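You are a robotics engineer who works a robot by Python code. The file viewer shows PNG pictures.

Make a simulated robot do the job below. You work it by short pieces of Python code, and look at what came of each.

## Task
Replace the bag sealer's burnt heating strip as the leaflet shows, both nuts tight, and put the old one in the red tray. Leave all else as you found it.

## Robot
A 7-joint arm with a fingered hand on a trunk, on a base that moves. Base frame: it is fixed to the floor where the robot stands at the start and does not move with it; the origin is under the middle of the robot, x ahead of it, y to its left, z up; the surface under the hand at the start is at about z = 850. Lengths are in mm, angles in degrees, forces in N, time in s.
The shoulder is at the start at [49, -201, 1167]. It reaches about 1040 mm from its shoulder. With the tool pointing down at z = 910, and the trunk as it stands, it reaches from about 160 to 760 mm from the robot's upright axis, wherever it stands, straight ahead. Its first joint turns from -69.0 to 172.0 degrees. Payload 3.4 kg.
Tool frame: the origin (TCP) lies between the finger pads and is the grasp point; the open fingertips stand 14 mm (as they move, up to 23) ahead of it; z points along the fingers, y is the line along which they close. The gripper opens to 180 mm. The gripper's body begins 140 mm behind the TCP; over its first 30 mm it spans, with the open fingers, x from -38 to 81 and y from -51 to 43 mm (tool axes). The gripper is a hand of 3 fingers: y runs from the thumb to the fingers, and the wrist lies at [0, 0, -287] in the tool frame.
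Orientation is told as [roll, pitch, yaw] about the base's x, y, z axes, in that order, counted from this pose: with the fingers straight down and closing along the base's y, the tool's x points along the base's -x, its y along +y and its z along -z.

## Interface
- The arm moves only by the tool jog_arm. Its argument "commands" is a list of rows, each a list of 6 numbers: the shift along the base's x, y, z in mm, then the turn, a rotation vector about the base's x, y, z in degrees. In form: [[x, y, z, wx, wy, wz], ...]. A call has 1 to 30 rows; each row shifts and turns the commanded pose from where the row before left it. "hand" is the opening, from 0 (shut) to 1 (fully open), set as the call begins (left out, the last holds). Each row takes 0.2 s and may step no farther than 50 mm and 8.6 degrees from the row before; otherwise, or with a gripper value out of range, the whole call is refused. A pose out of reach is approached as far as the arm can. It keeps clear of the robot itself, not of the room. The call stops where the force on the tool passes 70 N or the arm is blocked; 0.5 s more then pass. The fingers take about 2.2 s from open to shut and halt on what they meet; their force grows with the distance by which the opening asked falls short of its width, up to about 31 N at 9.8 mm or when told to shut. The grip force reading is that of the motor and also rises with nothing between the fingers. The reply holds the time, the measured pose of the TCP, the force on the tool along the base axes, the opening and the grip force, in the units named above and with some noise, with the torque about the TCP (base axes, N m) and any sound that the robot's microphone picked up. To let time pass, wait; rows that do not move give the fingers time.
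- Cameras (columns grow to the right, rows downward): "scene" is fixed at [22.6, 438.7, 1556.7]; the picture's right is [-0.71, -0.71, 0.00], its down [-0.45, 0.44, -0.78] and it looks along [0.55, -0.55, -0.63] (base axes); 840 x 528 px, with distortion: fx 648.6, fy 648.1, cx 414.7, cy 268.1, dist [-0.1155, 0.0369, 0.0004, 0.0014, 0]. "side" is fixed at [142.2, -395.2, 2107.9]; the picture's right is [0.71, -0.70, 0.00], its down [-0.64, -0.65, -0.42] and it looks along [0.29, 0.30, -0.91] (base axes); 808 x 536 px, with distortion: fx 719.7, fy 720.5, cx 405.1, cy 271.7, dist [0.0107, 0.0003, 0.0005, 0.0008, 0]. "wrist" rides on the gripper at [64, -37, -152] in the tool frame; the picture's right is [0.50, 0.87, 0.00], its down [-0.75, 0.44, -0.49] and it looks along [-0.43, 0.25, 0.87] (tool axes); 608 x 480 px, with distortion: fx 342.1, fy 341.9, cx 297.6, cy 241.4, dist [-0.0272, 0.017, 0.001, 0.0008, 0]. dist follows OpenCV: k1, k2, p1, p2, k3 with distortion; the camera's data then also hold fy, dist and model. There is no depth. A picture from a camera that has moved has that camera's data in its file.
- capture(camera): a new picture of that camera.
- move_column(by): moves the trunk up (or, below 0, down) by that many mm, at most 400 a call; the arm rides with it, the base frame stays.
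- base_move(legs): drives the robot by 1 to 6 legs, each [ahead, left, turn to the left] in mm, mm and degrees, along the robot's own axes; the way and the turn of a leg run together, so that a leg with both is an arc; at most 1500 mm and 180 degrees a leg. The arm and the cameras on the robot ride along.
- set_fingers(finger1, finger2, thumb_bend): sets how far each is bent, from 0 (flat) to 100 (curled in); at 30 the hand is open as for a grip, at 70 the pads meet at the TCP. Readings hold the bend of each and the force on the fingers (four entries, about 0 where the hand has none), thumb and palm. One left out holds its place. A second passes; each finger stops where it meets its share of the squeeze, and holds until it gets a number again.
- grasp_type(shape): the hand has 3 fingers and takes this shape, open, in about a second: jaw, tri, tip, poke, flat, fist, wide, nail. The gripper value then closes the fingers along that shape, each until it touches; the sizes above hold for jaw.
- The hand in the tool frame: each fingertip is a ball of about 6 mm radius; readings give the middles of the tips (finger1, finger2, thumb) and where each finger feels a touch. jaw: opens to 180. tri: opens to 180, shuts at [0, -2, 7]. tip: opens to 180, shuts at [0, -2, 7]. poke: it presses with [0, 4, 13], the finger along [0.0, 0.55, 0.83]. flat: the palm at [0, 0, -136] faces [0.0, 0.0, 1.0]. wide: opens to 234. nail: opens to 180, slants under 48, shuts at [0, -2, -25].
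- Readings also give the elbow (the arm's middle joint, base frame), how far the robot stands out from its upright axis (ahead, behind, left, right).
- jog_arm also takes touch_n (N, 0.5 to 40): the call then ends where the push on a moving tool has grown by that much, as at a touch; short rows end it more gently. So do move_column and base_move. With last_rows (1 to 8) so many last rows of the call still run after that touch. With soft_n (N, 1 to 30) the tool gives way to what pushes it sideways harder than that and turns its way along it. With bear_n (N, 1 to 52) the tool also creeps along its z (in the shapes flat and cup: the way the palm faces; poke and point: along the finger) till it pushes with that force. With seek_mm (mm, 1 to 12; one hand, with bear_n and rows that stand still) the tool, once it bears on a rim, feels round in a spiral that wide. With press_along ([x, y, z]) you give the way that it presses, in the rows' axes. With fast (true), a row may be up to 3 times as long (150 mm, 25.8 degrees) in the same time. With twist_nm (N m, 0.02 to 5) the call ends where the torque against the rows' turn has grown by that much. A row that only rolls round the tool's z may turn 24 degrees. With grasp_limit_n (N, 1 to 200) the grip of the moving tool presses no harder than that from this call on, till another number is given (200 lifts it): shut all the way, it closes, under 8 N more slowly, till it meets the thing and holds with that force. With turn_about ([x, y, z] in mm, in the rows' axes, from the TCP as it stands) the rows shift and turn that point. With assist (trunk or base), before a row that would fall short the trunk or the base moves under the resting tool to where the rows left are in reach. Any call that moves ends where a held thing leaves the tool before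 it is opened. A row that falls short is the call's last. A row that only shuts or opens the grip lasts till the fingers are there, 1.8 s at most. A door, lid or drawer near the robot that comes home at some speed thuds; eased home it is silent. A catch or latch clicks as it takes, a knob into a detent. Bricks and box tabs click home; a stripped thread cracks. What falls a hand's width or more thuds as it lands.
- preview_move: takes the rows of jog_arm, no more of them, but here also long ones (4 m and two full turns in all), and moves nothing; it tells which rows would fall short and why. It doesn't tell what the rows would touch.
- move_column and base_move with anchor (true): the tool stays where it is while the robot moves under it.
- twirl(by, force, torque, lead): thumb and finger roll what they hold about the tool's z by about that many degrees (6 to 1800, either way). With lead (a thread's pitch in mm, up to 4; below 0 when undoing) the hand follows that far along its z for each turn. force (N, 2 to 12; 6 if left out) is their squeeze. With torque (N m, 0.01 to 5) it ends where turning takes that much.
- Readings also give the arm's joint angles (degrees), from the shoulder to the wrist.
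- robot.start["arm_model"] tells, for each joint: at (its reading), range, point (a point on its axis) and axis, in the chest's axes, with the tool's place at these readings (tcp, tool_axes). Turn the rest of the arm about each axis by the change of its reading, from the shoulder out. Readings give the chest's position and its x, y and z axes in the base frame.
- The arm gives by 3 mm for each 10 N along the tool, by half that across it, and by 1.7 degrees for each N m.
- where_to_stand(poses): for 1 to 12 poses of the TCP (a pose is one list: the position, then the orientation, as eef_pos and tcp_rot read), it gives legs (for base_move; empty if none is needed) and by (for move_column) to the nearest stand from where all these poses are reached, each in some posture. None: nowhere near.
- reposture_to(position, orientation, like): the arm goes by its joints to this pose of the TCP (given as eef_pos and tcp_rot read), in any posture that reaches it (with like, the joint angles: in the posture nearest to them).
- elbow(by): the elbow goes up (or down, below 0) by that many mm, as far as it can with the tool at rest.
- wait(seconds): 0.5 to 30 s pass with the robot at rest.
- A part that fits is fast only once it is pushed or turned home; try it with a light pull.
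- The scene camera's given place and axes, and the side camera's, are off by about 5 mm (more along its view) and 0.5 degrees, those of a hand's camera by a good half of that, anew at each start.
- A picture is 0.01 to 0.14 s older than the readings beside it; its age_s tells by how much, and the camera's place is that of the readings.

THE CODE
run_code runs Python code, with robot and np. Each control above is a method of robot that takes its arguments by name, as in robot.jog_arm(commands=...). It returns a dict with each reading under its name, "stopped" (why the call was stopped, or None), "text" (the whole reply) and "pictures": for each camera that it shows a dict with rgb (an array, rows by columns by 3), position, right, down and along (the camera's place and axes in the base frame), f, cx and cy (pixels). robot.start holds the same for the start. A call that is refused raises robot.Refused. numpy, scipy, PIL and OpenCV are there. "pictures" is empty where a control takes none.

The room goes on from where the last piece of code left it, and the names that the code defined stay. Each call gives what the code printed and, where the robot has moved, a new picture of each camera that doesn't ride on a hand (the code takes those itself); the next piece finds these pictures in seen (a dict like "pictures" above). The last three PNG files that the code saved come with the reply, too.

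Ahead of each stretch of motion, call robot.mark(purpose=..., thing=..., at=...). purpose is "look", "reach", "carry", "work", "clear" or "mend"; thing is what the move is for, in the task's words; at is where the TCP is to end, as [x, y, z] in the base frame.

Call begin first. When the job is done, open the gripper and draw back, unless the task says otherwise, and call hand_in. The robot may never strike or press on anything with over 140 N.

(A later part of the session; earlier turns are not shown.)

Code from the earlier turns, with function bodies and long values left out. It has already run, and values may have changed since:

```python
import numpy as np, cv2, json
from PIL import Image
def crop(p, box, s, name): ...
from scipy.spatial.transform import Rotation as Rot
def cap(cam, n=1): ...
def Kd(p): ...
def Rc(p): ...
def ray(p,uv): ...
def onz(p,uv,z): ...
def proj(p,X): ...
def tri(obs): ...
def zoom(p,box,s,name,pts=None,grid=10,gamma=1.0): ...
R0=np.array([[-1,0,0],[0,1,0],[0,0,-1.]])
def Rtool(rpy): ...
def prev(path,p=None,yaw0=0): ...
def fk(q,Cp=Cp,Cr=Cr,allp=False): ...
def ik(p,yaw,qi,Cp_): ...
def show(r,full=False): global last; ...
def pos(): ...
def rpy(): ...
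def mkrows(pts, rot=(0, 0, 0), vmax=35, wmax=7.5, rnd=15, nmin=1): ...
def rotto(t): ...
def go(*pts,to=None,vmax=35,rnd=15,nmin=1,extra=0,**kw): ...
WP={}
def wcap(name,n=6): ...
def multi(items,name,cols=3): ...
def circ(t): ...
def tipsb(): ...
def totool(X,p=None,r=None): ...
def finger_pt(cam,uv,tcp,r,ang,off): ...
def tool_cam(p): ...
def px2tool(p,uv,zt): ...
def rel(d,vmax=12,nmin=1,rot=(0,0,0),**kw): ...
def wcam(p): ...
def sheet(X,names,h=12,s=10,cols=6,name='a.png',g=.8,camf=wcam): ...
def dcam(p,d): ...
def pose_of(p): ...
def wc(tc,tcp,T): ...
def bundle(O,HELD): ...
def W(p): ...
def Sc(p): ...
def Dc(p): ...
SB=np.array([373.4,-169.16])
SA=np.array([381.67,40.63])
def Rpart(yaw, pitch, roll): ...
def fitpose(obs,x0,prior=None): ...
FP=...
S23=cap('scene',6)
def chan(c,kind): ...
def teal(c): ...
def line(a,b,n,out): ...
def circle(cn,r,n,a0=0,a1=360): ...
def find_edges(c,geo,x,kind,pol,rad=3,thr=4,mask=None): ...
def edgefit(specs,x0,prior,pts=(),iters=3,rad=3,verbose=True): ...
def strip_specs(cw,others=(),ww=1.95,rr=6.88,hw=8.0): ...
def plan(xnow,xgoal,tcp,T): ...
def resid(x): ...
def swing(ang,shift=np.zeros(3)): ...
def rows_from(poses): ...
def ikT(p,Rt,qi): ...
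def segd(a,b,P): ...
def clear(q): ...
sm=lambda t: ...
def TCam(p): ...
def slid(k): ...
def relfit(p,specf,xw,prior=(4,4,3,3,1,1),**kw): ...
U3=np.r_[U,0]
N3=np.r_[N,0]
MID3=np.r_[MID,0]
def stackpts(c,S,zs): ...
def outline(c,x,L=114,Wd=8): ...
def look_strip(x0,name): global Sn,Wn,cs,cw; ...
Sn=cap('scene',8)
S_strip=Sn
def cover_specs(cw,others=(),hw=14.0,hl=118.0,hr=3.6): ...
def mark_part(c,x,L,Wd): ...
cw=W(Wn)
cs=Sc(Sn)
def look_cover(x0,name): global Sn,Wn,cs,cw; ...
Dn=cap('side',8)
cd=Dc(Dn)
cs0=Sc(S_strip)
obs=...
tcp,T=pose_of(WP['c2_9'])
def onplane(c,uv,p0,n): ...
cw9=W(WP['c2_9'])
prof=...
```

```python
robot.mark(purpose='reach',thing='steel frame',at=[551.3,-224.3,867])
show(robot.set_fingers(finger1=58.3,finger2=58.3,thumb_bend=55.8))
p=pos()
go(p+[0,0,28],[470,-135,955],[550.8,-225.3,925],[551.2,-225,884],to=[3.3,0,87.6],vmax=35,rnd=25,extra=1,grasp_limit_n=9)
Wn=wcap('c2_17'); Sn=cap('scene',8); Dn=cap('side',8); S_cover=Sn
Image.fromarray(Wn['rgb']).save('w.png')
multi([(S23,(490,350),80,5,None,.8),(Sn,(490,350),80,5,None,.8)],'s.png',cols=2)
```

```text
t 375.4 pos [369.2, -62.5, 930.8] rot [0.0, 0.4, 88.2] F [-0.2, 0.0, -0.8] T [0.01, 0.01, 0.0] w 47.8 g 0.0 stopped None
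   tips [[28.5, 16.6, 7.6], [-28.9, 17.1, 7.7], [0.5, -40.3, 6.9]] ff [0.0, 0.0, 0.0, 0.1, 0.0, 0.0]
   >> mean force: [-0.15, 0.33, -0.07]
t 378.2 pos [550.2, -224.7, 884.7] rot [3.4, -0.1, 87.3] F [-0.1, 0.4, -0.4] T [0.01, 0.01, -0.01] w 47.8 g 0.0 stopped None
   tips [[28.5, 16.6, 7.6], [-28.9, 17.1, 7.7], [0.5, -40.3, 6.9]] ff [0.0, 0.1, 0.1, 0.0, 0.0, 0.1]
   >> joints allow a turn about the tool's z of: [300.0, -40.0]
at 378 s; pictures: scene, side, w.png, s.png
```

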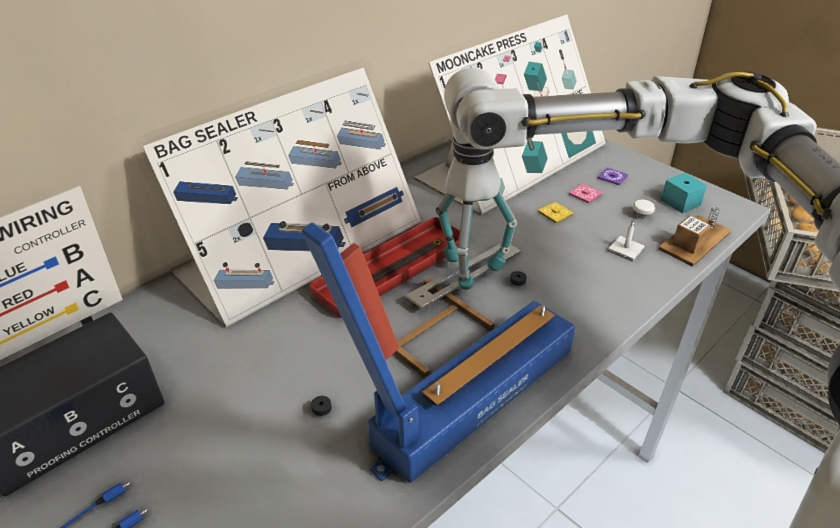

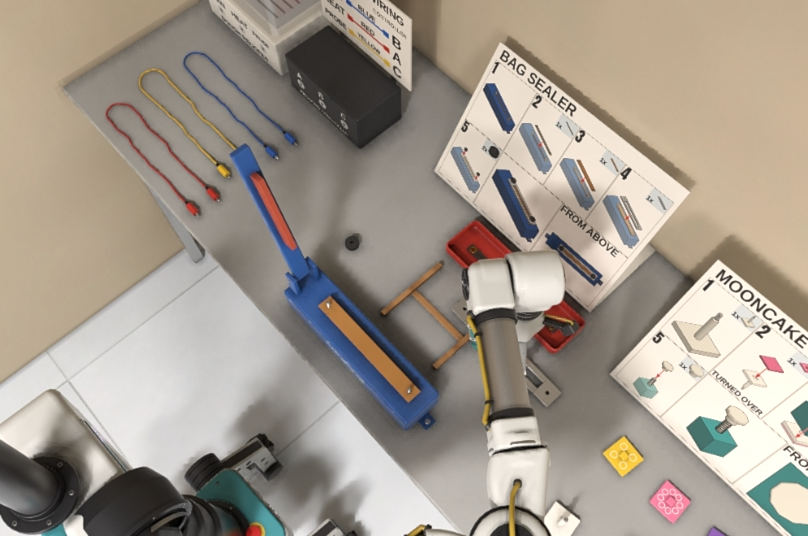

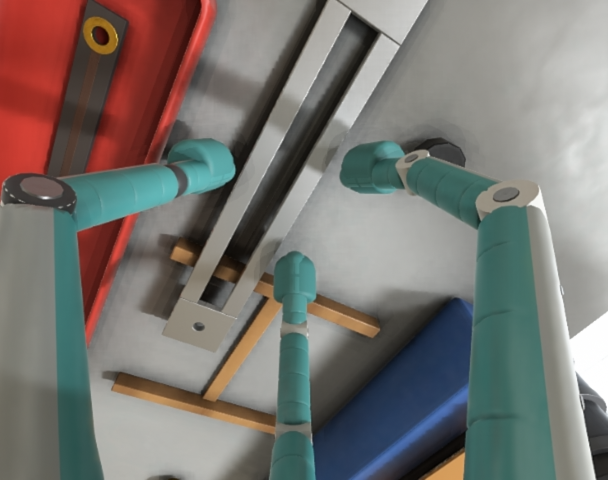

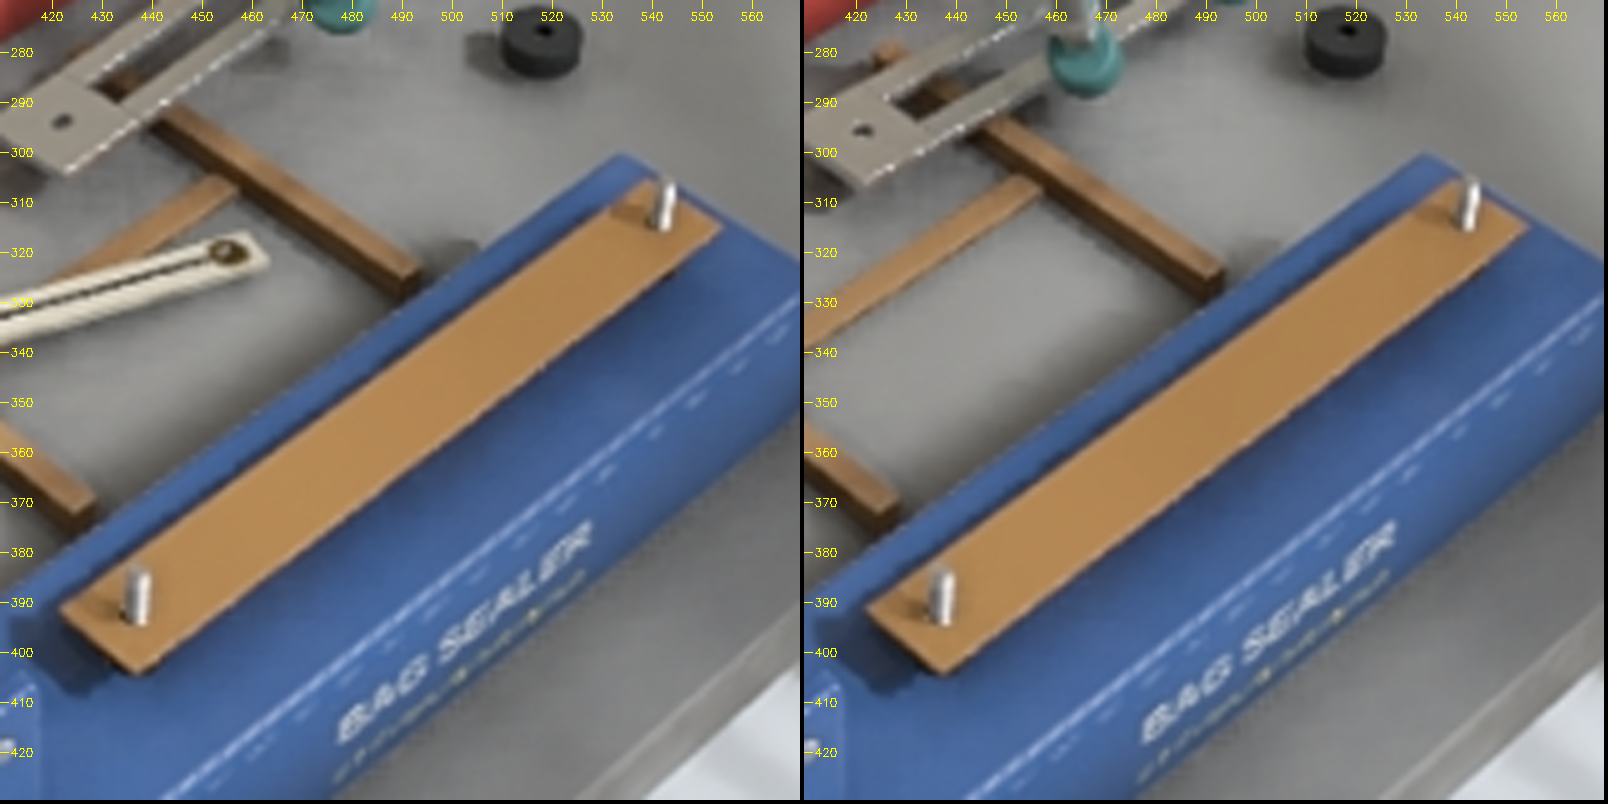

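```python
def frame_specs(cw,others=(),hw=19.0,hl=122.0,hr=3.6):
    sp=[]
    if cw is not None:
        sp=[(cw,line((-118,hw,0),(118,hw,0),70,(0,1,0)),'g',0,.8),(cw,line((-118,-hw,0),(118,-hw,0),70,(0,-1,0)),'g',-1,.5),
        (cw,line((-84,8,0),(84,8,0),50,(0,-1,0)),'g',-1,.6),(cw,line((-84,-8,0),(84,-8,0),50,(0,1,0)),'g',-1,.8),
        (cw,line((hl,-hw+2,0),(hl,hw-2,0),14,(1,0,0)),'g',0,.5),(cw,line((-88,-6,0),(-88,6,0),10,(1,0,0)),'g',-1,.5),
        (cw,circle((105,0,0),hr,20),'g',1,.6)]
    for c in others:
        sp+=[(c,line((-118,-hw,0),(118,-hw,0),60,(0,-1,0)),'rb',-1,.6),(c,line((-118,hw,-3.5),(118,hw,-3.5),60,(0,1,0)),'rb',-1,1.),
             (c,line((hl,-hw+2,-3.5),(hl,hw-2,-3.5),10,(1,0,0)),'rb',-1,.8),(c,line((-hl,-hw+2,0),(-hl,hw-2,0),10,(-1,0,0)),'rb',-1,.5)]
    return sp
ct=TCam(Wn)
xr=fitpose([(ct,FP['hA'],(199,326.5)),(ct,FP['eAf'],(163,333)),(ct,FP['eAn'],(215.5,351.5)),(ct,FP['iBf'],(352,11)),(ct,FP['iBn'],(382,33)),(ct,FP['sBn'],(399,45))],[0,-11,-23,0,0,0],prior=[10,10,10,5,3,1])
xr=edgefit(frame_specs(ct),xr,(4,4,4,3,2,1),rad=2,iters=3)
def mark_frame(c,x): 
    R=Rpart(*x[3:]); return [tuple(u) for u in proj(c,np.array(x[:3])+np.array(list(FP.values()),float)@R.T)]
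a=zoom(Wn,(150,270,260,360),6,None,pts=mark_frame(ct,xr)); b=zoom(Wn,(320,0,430,90),6,None,pts=mark_frame(ct,xr))
Image.fromarray(np.hstack([a,b])).save('w.png')
for k in ['w21']:
    edgefit(frame_specs(TCam(WP[k])),[14,-10,-5,0,0,0],(4,4,4,3,2,1),rad=5,iters=4)
```

```text
pose [  1.24 -12.27 -22.19   0.57  -3.75  -1.47] sd [0.44 0.17 1.26 0.13 0.85 0.77] res [1.3 0.9 0.8 0.2 1.1 1.8]
pose [  1.17 -12.78 -20.32   0.64  -3.34  -3.16] sd [0.12 0.03 0.29 0.03 0.2  0.54]
   [(56, 0.26, 0.23), (57, -0.16, 0.35), (50, 0.46, 0.77), (50, -0.2, 0.1), (14, -0.02, 0.13), (10, -0.01, 0.04), (20, -0.03, 0.22)] []
pose [ 15.03 -10.52  -3.55  -0.06   0.36   0.17] sd [0.06 0.03 0.23 0.03 0.12 0.44]
   [(54, 0.01, 0.24), (57, -0.1, 0.14), (50, 0.15, 0.27), (50, -0.09, 0.08), (14, -0.03, 0.12), (10, -0.03, 0.05), (9, -0.0, 0.23)] []
at 378 s; pictures: w.png
```

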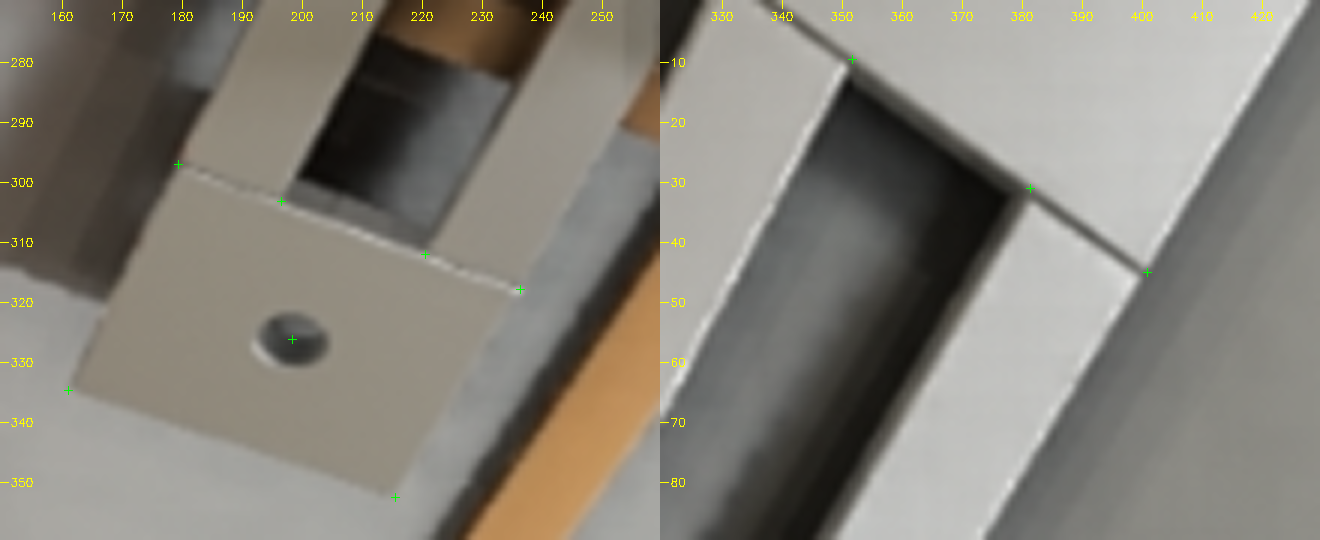

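```python
tcp,T=pose_of(Wn)
Cw=tcp+T@R0.T@np.array([1.2,-12.65,-20.9]); Rw=T@R0.T@Rpart(0.62,-3.4,-3.2)
print(tcp,Cw,Rot.from_matrix(Rw).as_euler('ZYX',degrees=True))
Rw=Rpart(Rot.from_matrix(Rw).as_euler('ZYX',degrees=True)[0],-3.35,0)
Tg=Rw@R0
pg=Cw-Rw@np.array([0,-10.8,-5.4])
rv=Rot.from_matrix(Tg@T.T).as_rotvec(degrees=True)
print(pg,pg-tcp,rv)
d=pg-tcp
rows=[[d[0]*.5,d[1]*.5,-1,*(rv*.4)],[d[0]*.5,d[1]*.5,-2,*(rv*.4)],[0,0,-3,*(rv*.2)],[0,0,-3,0,0,0],[0,0,-3,0,0,0],[0,0,d[2]+12+1.5,0,0,0]]
show(robot.jog_arm(commands=[[float(v) for v in r] for r in rows],touch_n=4))
Wn=wcap('c2_18')
xr=edgefit(frame_specs(TCam(Wn)),[0,-10.8,-6.9,0,0,0],(4,4,4,3,2,2),rad=5,iters=4)
Image.fromarray(Wn['rgb']).save('w.png')
```

```text
[ 550.16 -225.07  884.35] [ 561.61 -224.39  862.74] [87.67 -3.52  0.17]
[ 550.8  -224.26  868.13] [  0.64   0.81 -16.21] [ 3.11 -3.51  0.32]
t 379.8 pos [552.2, -223.7, 869.0] rot [-0.1, -3.4, 87.5] F [0.4, 0.1, 0.5] T [0.02, -0.03, 0.0] w 47.8 g 0.1 stopped None
   tips [[28.5, 16.6, 7.6], [-28.9, 17.1, 7.7], [0.5, -40.3, 6.9]] ff [0.1, 0.1, 0.0, 0.1, 0.1, 0.0]
   >> joints allow a turn about the tool's z of: [300.0, -40.0]
pose [ -0.79 -10.47  -6.6    0.02  -0.25  -0.12] sd [0.1  0.03 0.24 0.03 0.16 0.51]
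   [(47, 0.2, 0.27), (57, -0.07, 0.31), (50, 0.4, 0.92), (50, -0.1, 0.1), (14, -0.04, 0.13), (10, -0.01, 0.04), (20, 0.11, 0.2)] []
at 380 s; pictures: scene, side, w.png
```

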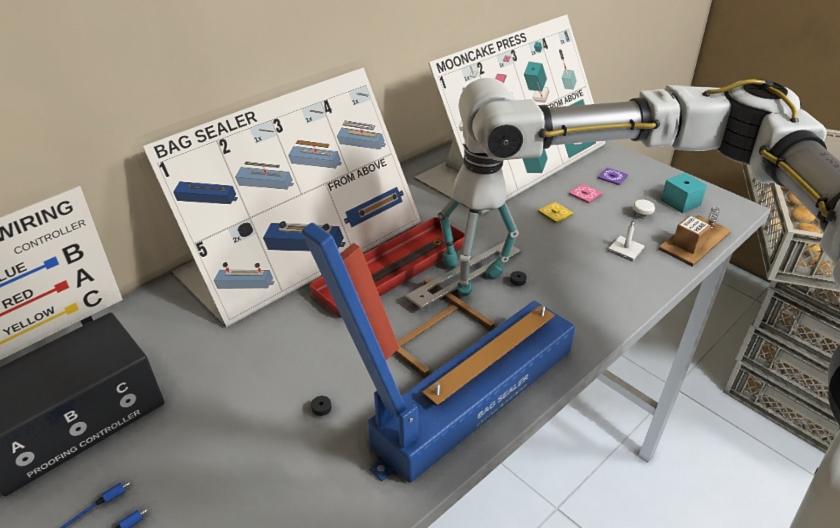

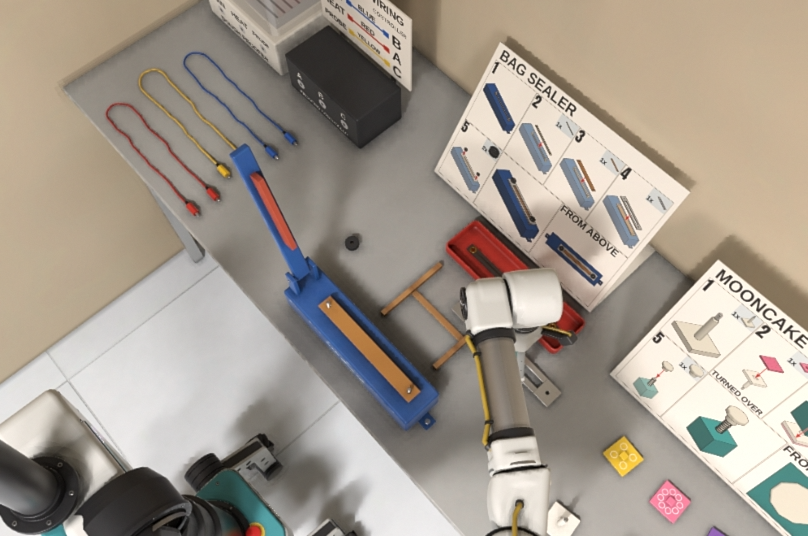

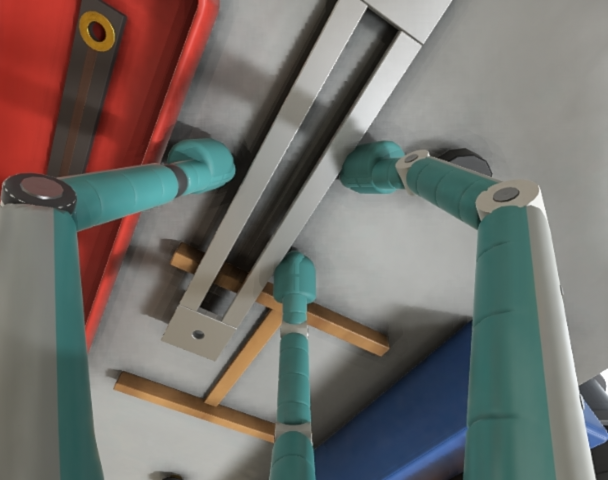

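```python
show(robot.jog_arm(commands=[[0,-0.3,-1.7,0,0,0]]))
show(robot.set_fingers(finger1=59.5,finger2=59.5,thumb_bend=60.3))
show(robot.wait(seconds=0.8))
Wn=wcap('c2_19')
xr=edgefit(frame_specs(TCam(Wn)),[-0.5,-9.8,-5.3,0,0,0],(4,4,4,3,2,2),rad=5,iters=4)
Image.fromarray(Wn['rgb']).save('w.png')
```

```text
t 380.3 pos [552.0, -225.1, 866.7] rot [-0.3, -3.3, 87.8] F [-0.2, 0.0, 0.4] T [-0.01, -0.01, 0.03] w 47.8 g 0.0 stopped None
   tips [[28.5, 16.6, 7.6], [-28.9, 17.1, 7.7], [0.5, -40.3, 6.9]] ff [0.0, 0.0, 0.1, 0.0, 0.1, 0.0]
   >> joints allow a turn about the tool's z of: [300.0, -40.0]
t 381.5 pos [552.0, -225.0, 866.4] rot [-0.3, -3.3, 87.8] F [-0.3, 1.0, -0.3] T [0.02, 0.0, 0.02] w 39.0 g 6.5 stopped None
   tips [[26.7, 17.7, 7.1], [-28.4, 16.1, 6.4], [0.0, -30.1, 7.0]] ff [3.2, 3.3, 0.0, 0.0, 6.4, 0.0]
   >> mean force: [-0.02, -0.05, -0.22]
   >> touch: [[27.2, 11.9, 7.2], [-28.0, 11.9, 6.5], [-0.2, -26.0, 7.0]]
t 382.3 pos [552.0, -225.1, 866.5] rot [-0.3, -3.3, 87.8] F [-0.8, 0.6, -0.1] T [0.03, -0.04, -0.06] w 39.0 g 7.2 stopped None
   tips [[26.8, 16.1, 6.9], [-28.4, 16.1, 6.4], [-0.1, -32.0, 6.7]] ff [3.3, 3.2, 0.0, 0.0, 6.6, 0.0]
   >> mean force: [-0.11, -0.22, -0.06]
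   >> touch: [[27.4, 11.5, 6.9], [-27.6, 11.1, 7.0], [0.2, -27.1, 7.9]]
pose [-0.18 -8.55 -4.64 -0.24 -0.15  0.41] sd [0.1  0.04 0.25 0.03 0.16 0.51]
   [(45, 0.27, 0.32), (52, -0.08, 0.34), (45, 0.36, 0.64), (50, -0.06, 0.11), (14, -0.02, 0.14), (10, -0.01, 0.04), (20, 0.12, 0.18)] []
at 382 s; pictures: scene, side, w.png
```

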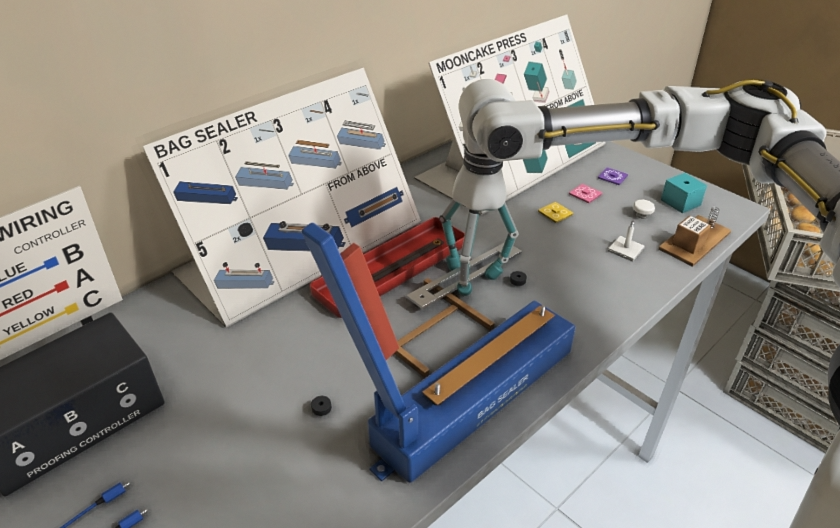

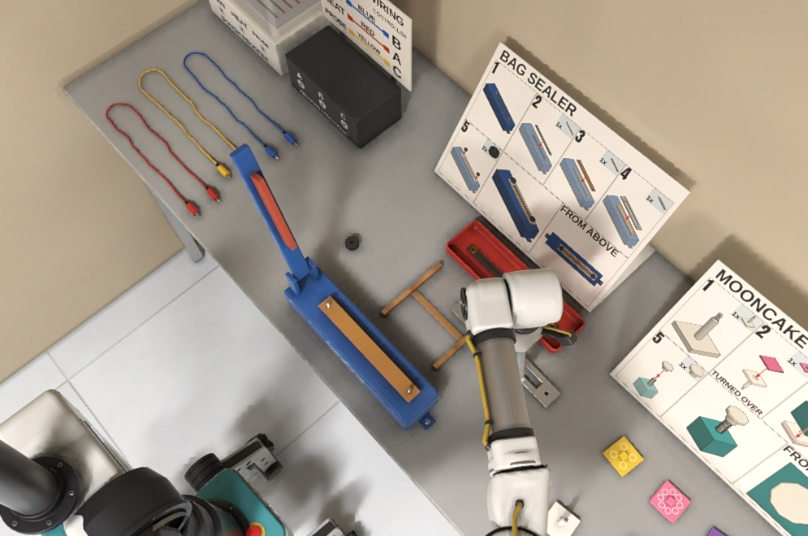

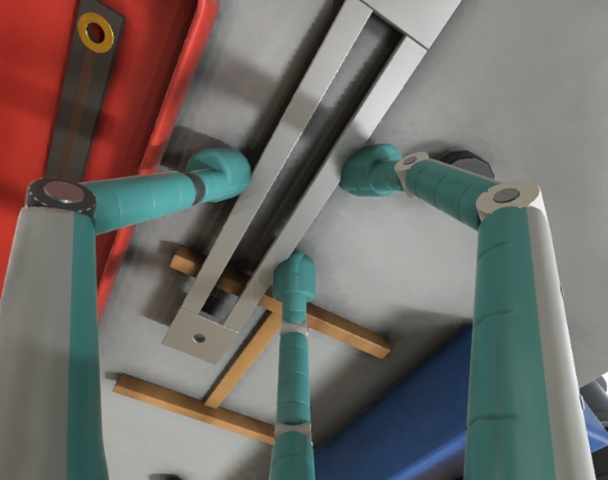

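```python
robot.mark(purpose='carry',thing='steel frame',at=[369,-64,932.5])
rel([-1,0,26],vmax=7,rot=rotto([0,0,87.95]))
Wn=wcap('c2_20')
xr=edgefit(frame_specs(TCam(Wn)),[-0.2,-8.55,-4.9,-0.2,0,0],(4,4,4,3,2,2),rad=5,iters=4)
Image.fromarray(Wn['rgb']).save('w.png')
```

```text
t 383.9 pos [550.8, -224.9, 892.8] rot [0.1, 0.1, 88.0] F [0.3, -0.2, -1.0] T [-0.01, 0.0, 0.02] w 39.0 g 6.7 stopped None
   tips [[26.8, 16.1, 6.9], [-28.4, 16.1, 6.4], [-0.1, -32.0, 6.7]] ff [3.4, 3.2, 0.1, 0.0, 6.5, 0.0]
   >> touch: [[27.1, 11.8, 6.9], [-27.9, 10.5, 6.6], [0.3, -27.7, 6.7]]
   >> joints allow a turn about the tool's z of: [300.0, -40.0]
pose [-0.15 -8.61 -4.29 -0.25  0.14  0.48] sd [0.11 0.04 0.3  0.04 0.18 0.54]
   [(43, 0.32, 0.42), (48, -0.12, 0.37), (40, 0.82, 0.65), (40, 0.05, 0.13), (14, -0.02, 0.19), (10, 0.01, 0.05), (15, 0.19, 0.45)] []
at 384 s; pictures: scene, side, w.png
```

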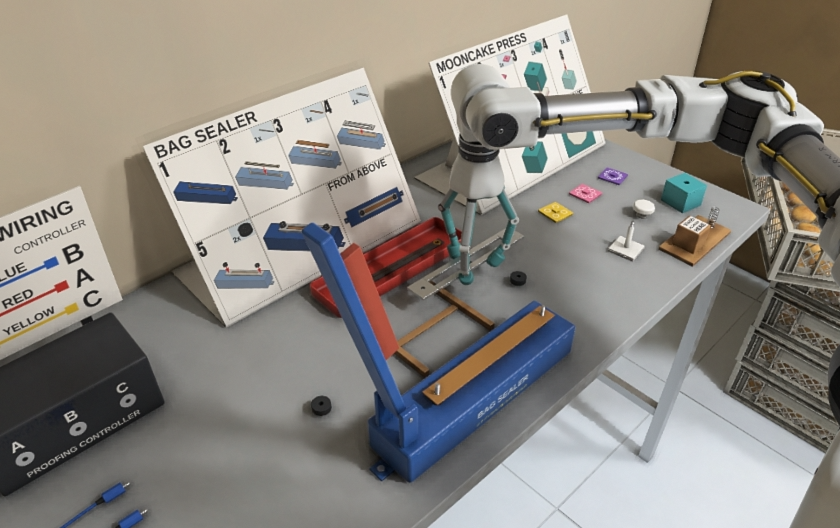

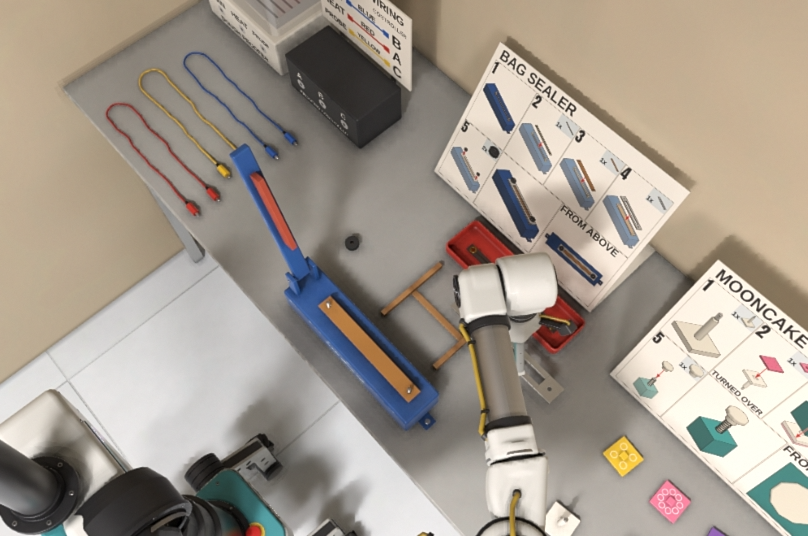

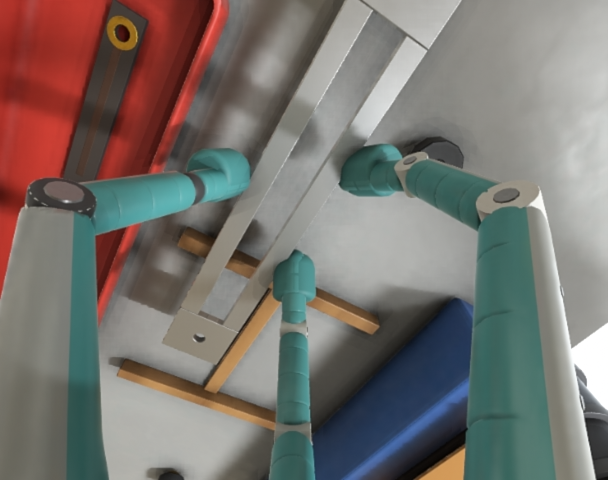

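```python
t=MID3-8.6*N3+0.5*U3
go([535,-205,955],[t[0]+8,t[1]-6,962],[t[0],t[1],954],to=[0,0,88.0],vmax=24,rnd=35,extra=2)
def look_frame(x0,name):
    global Wn,Sn,cw,cs
    Wn=wcap(name); Sn=cap('scene',8)
    cw=W(Wn); cs=Sc(Sn); tcp,T=pose_of(Wn); print(tcp)
    xr=edgefit(frame_specs(TCam(Wn)),[-0.2,-8.55,-4.6,-0.2,0,0],(4,4,4,3,2,2),rad=4,iters=4)
    x1=np.r_[tcp+T@R0.T@xr[:3],Rot.from_matrix(T@R0.T@Rpart(*xr[3:])).as_euler('ZYX',degrees=True)]
    for x in (x1,edgefit(frame_specs(cw,[cs]),x1,[5,5,3,3,2,1],rad=3,iters=4)):
        R=Rpart(*x[3:]); hA=x[:3]+R@[105,0,0]; hB=x[:3]+R@[-105,0,0]; print(hA,hA[:2]-SA,hB,hB[:2]-SB)
    multi([(Sn,(440,385),22,10,stackpts(cs,SA,[918.3,940.7,hA[2]])+mark_frame(cs,x),.8),(Sn,(543,308),22,10,stackpts(cs,SB,[918.3,940.7,hB[2]])+mark_frame(cs,x),.8),(Wn,(202,335),20,11,stackpts(cw,SA,[918.3,940.7,hA[2]]),.7),(Wn,(390,40),40,5.5,None,.7)],'m.png',cols=2)
    return x
x=look_frame(None,'c2_21')
```

```text
t 387.1 pos [368.1, -62.1, 954.9] rot [0.3, -0.2, 87.9] F [-0.5, -0.4, -1.2] T [0.01, 0.03, 0.0] w 38.8 g 6.6 stopped None
   tips [[26.8, 16.1, 6.9], [-28.4, 16.1, 6.4], [-0.1, -32.0, 6.7]] ff [3.4, 3.2, 0.0, 0.1, 6.6, 0.0]
   >> mean force: [-0.17, 0.35, -1.0]
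   >> touch: [[27.3, 11.4, 7.3], [-27.7, 10.8, 6.5], [-0.1, -27.2, 7.4]]
   >> joints allow a turn about the tool's z of: [300.0, -80.0]
[368.29 -62.7  955.62]
pose [-0.12 -8.7  -4.44 -0.26 -0.04  0.74] sd [0.1  0.04 0.26 0.03 0.17 0.49]
   [(49, 0.26, 0.31), (54, -0.23, 0.17), (46, 0.58, 0.72), (50, -0.14, 0.08), (14, -0.03, 0.1), (10, -0.02, 0.08), (20, 0.03, 0.4)] []
pose [376.93 -63.2  950.93  87.7   -0.33   1.2 ] sd [0.03 0.07 0.13 0.03 0.09 0.38]
   [(49, 0.22, 0.24), (54, -0.22, 0.17), (46, 0.62, 0.73), (50, -0.14, 0.08), (14, 0.03, 0.08), (10, -0.08, 0.08), (20, 0.03, 0.4), (19, 0.03, 0.34), (1, 1.52, 0.0), (6, 1.4, 0.24), (2, 0.1, 0.1)] []
[381.14  41.8  951.46] [-0.53  1.17] [ 372.77 -168.03  950.79] [-0.63  1.13]
[381.15  41.71 951.54] [-0.52  1.08] [ 372.71 -168.12  950.32] [-0.69  1.04]
at 387 s; pictures: scene, side, m.png
```

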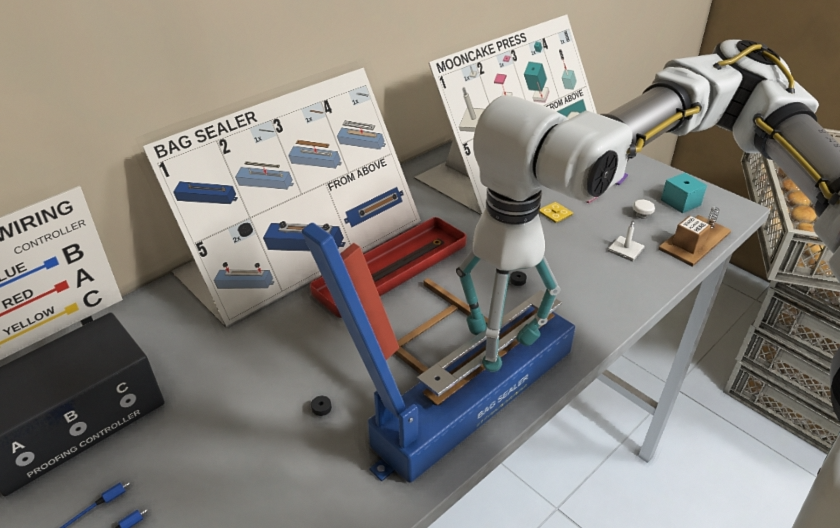

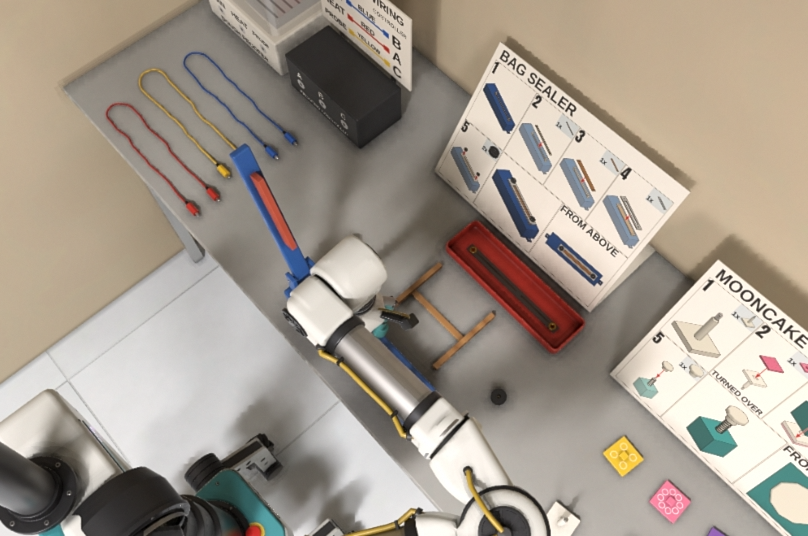

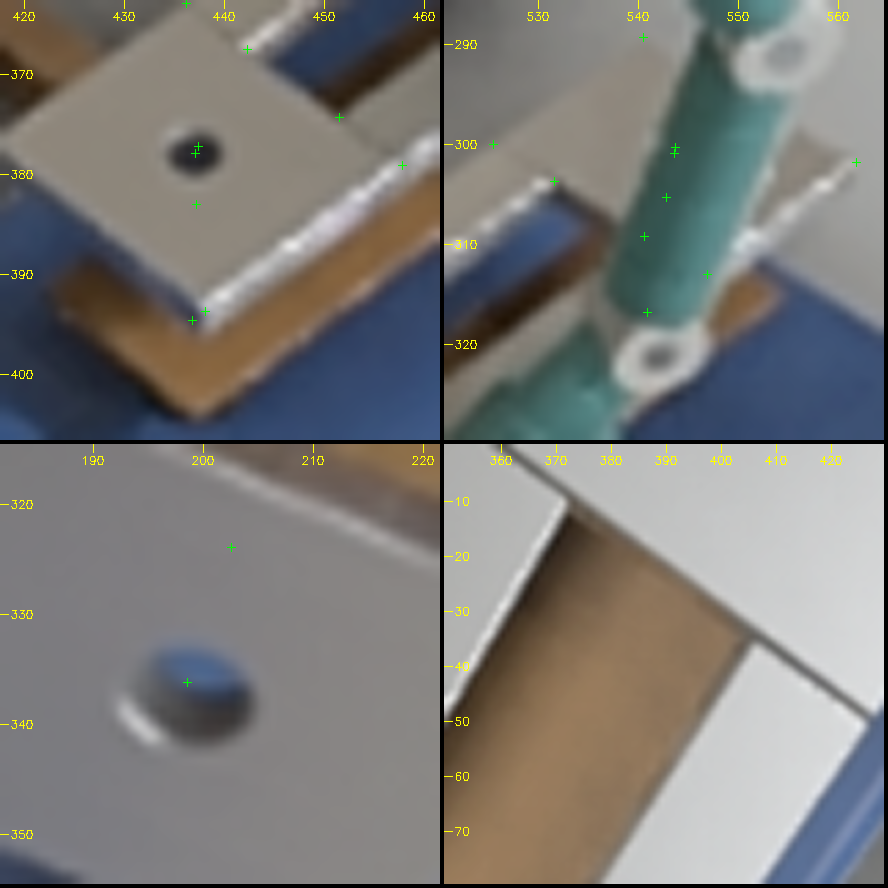

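```python
show(robot.jog_arm(commands=[[0.3,-0.5,-1.5,0,0,0],[0.2,-0.5,-2,0,0,0],[0,0,-1.2,0,0,0]]))
x=look_frame(None,'c2_22')
```

```text
t 388.1 pos [369.5, -64.0, 949.9] rot [0.3, -0.2, 87.9] F [-0.3, 0.3, -1.3] T [0.0, 0.02, -0.03] w 38.8 g 6.8 stopped None
   tips [[26.8, 16.1, 6.9], [-28.4, 16.1, 6.4], [-0.1, -32.0, 6.7]] ff [3.4, 3.1, 0.0, 0.1, 6.6, 0.1]
   >> touch: [[27.8, 12.6, 7.1], [-28.5, 11.0, 7.0], [-0.6, -27.1, 7.1]]
   >> joints allow a turn about the tool's z of: [290.0, -80.0]
[369.07 -64.49 949.98]
pose [-0.09 -8.7  -4.5  -0.28  0.05  0.74] sd [0.1  0.04 0.26 0.03 0.17 0.49]
   [(49, 0.23, 0.3), (54, -0.19, 0.16), (45, 0.49, 0.67), (50, -0.21, 0.07), (14, -0.08, 0.12), (10, -0.03, 0.1), (19, 0.16, 0.34)] []
pose [377.73 -64.92 945.32  87.7   -0.19   1.2 ] sd [0.03 0.07 0.14 0.03 0.09 0.38]
   [(49, 0.22, 0.27), (54, -0.2, 0.16), (45, 0.51, 0.67), (50, -0.22, 0.08), (14, -0.04, 0.1), (10, -0.07, 0.1), (19, 0.17, 0.33), (18, 0.06, 0.34), (3, 1.27, 0.3), (4, 1.53, 0.15), (2, 0.05, 0.11)] []
[381.93  40.05 945.62] [ 0.26 -0.58] [ 373.55 -169.78  945.24] [ 0.15 -0.62]
[381.94  40.   945.66] [ 0.27 -0.63] [ 373.52 -169.83  944.97] [ 0.12 -0.67]
at 388 s; pictures: scene, side, m.png
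```

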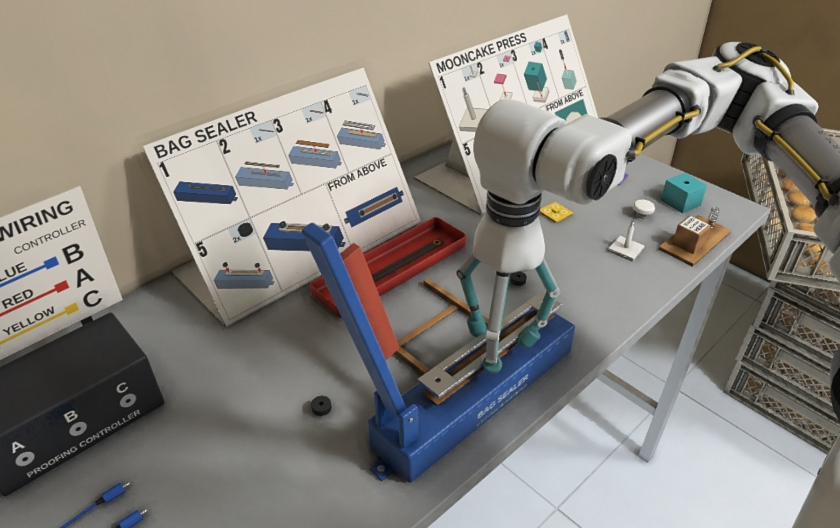

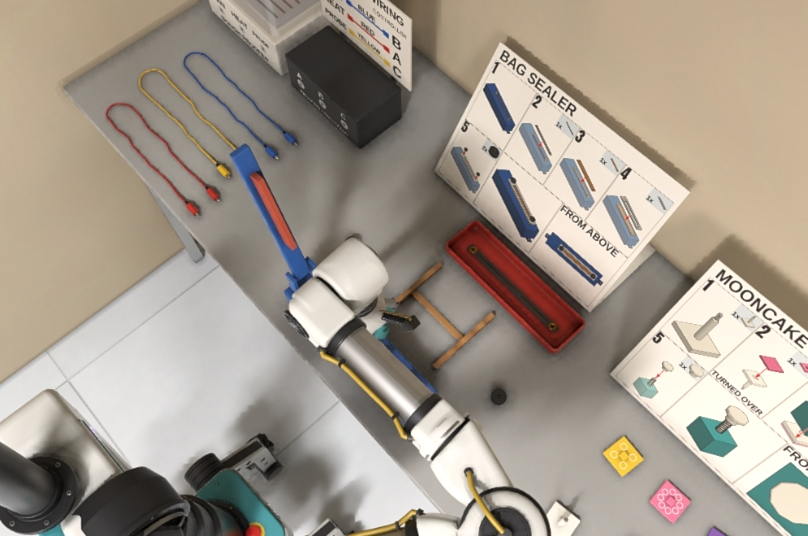

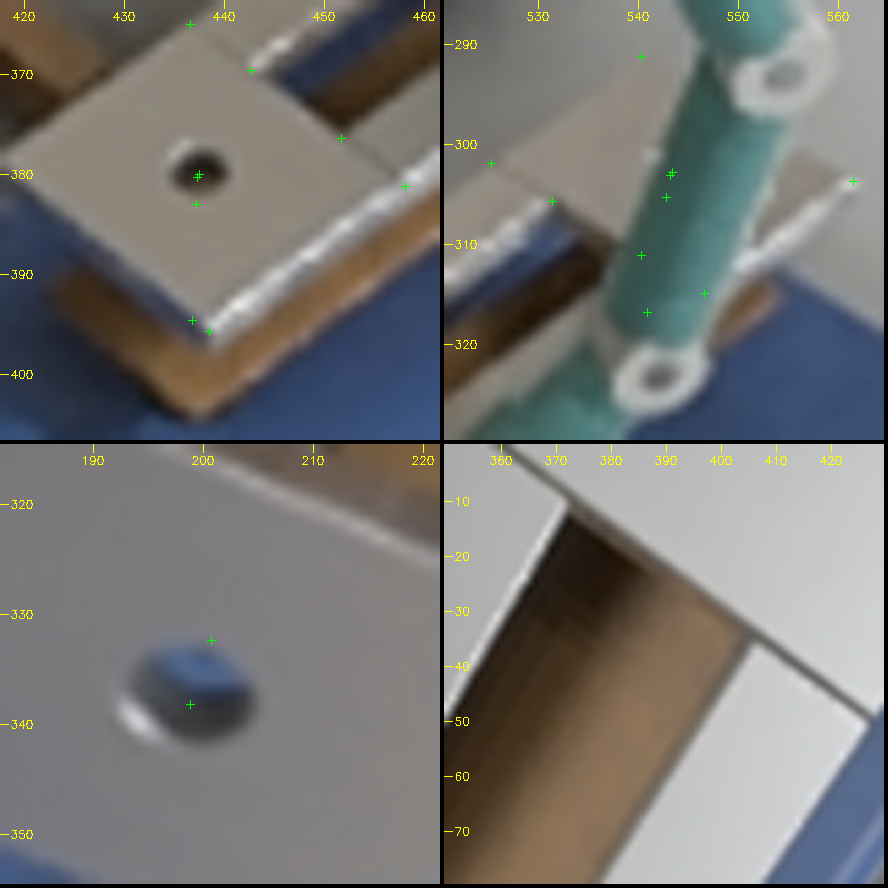

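```python
show(robot.jog_arm(commands=[[0,0,-1,0,0,0],[0,0,-1.5,0,0,0],[0,0,-2,0,0,0],[0,0,-2,0,0,0],[0,0,-2,0,0,0]],touch_n=4))
x=look_frame(None,'c2_23')
```

```text
t 389.6 pos [369.3, -63.4, 941.5] rot [0.3, -0.2, 87.9] F [-0.5, 0.7, -0.7] T [0.0, 0.0, 0.0] w 38.8 g 6.6 stopped None
   tips [[26.8, 16.1, 6.9], [-28.4, 16.1, 6.4], [-0.1, -32.0, 6.7]] ff [3.5, 3.2, 0.1, 0.1, 6.7, 0.0]
   >> touch: [[26.9, 11.7, 6.3], [-29.0, 11.0, 6.3], [0.0, -27.6, 6.1]]
   >> joints allow a turn about the tool's z of: [260.0, -80.0]
[369.46 -63.81 941.7 ]
pose [ 0.08 -8.83 -4.65 -0.48 -0.54  0.78] sd [0.1  0.04 0.25 0.03 0.16 0.49]
   [(51, 0.07, 0.24), (54, -0.18, 0.17), (49, 0.28, 0.81), (50, -0.17, 0.09), (14, -0.05, 0.1), (10, -0.04, 0.06), (14, -0.49, 0.59)] []
pose [378.15 -64.36 936.13  87.36  -1.35   2.78] sd [0.03 0.07 0.15 0.03 0.1  0.52]
   [(50, 0.09, 0.09), (54, -0.22, 0.22), (50, 0.31, 0.87), (50, -0.25, 0.12), (14, 0.21, 0.38), (10, -0.09, 0.04), (13, -0.3, 0.54), (21, 0.39, 0.35), (29, 1.29, 0.56), (3, 1.63, 0.04), (1, -1.2, 0.0)] []
[382.91  40.86 938.36] [1.24 0.23] [ 373.6  -168.92  935.62] [0.2  0.24]
[382.98  40.5  938.6 ] [ 1.31 -0.13] [ 373.32 -169.22  933.66] [-0.08 -0.06]
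at 390 s; pictures: scene, side, m.png
```

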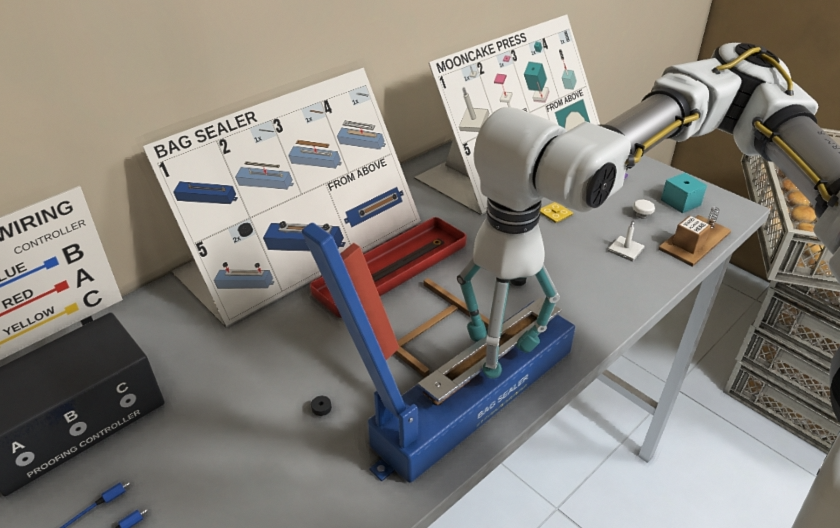

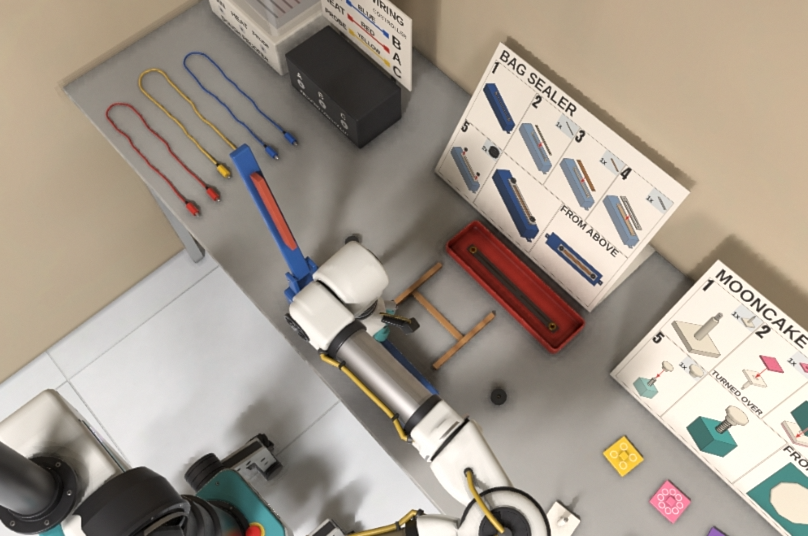

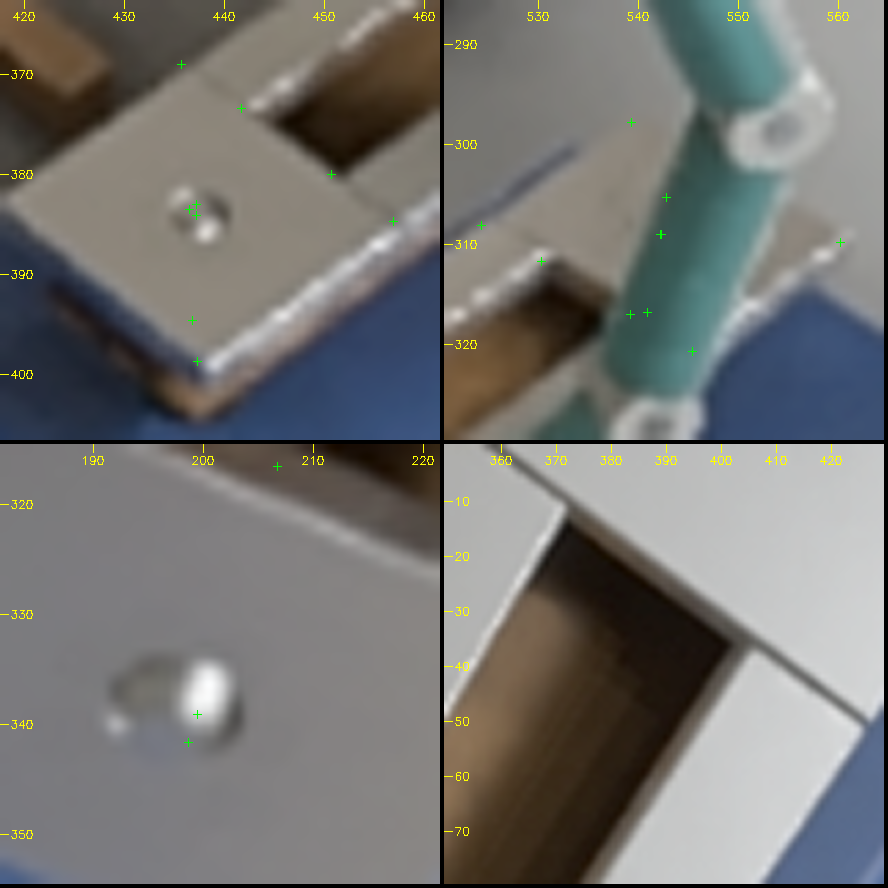

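```python
rel([0.3,0,-9.5],vmax=3,rot=(0,0,-0.2),touch_n=4)
x=look_frame(None,'c2_24')
```

```text
t 390.9 pos [370.2, -64.9, 932.7] rot [0.3, -0.2, 87.9] F [-0.1, 0.8, -0.2] T [0.0, 0.05, -0.01] w 38.7 g 6.5 stopped None
   tips [[26.8, 16.1, 6.9], [-28.4, 16.1, 6.4], [-0.1, -32.0, 6.7]] ff [3.5, 3.3, 0.1, 0.0, 6.7, 0.0]
   >> touch: [[26.9, 10.7, 7.2], [-28.2, 10.5, 7.6], [0.2, -27.1, 6.5]]
   >> joints allow a turn about the tool's z of: [260.0, -80.0]
[369.45 -64.87 933.65]
pose [ 0.23 -8.86 -4.38 -0.34  0.52  0.65] sd [0.09 0.04 0.25 0.03 0.15 0.48]
   [(51, 0.1, 0.33), (54, -0.14, 0.15), (50, 0.19, 0.27), (50, -0.08, 0.1), (14, 0.06, 0.11), (10, -0.03, 0.03), (11, -0.17, 0.58)] []
pose [378.23 -65.16 928.7   87.54   0.07   2.32] sd [0.03 0.07 0.13 0.02 0.08 0.42]
   [(51, 0.15, 0.2), (54, -0.16, 0.16), (50, 0.22, 0.32), (50, -0.14, 0.1), (14, 0.11, 0.27), (10, -0.09, 0.04), (11, -0.05, 0.61), (44, 0.18, 0.15), (31, 0.76, 0.5), (10, 1.26, 0.19), 0] []
[382.71  39.95 928.42] [ 1.04 -0.68] [ 373.87 -169.86  930.02] [ 0.47 -0.7 ]
[382.74  39.75 928.56] [ 1.07 -0.88] [ 373.71 -170.06  928.84] [ 0.31 -0.9 ]
at 391 s; pictures: scene, side, m.png
```

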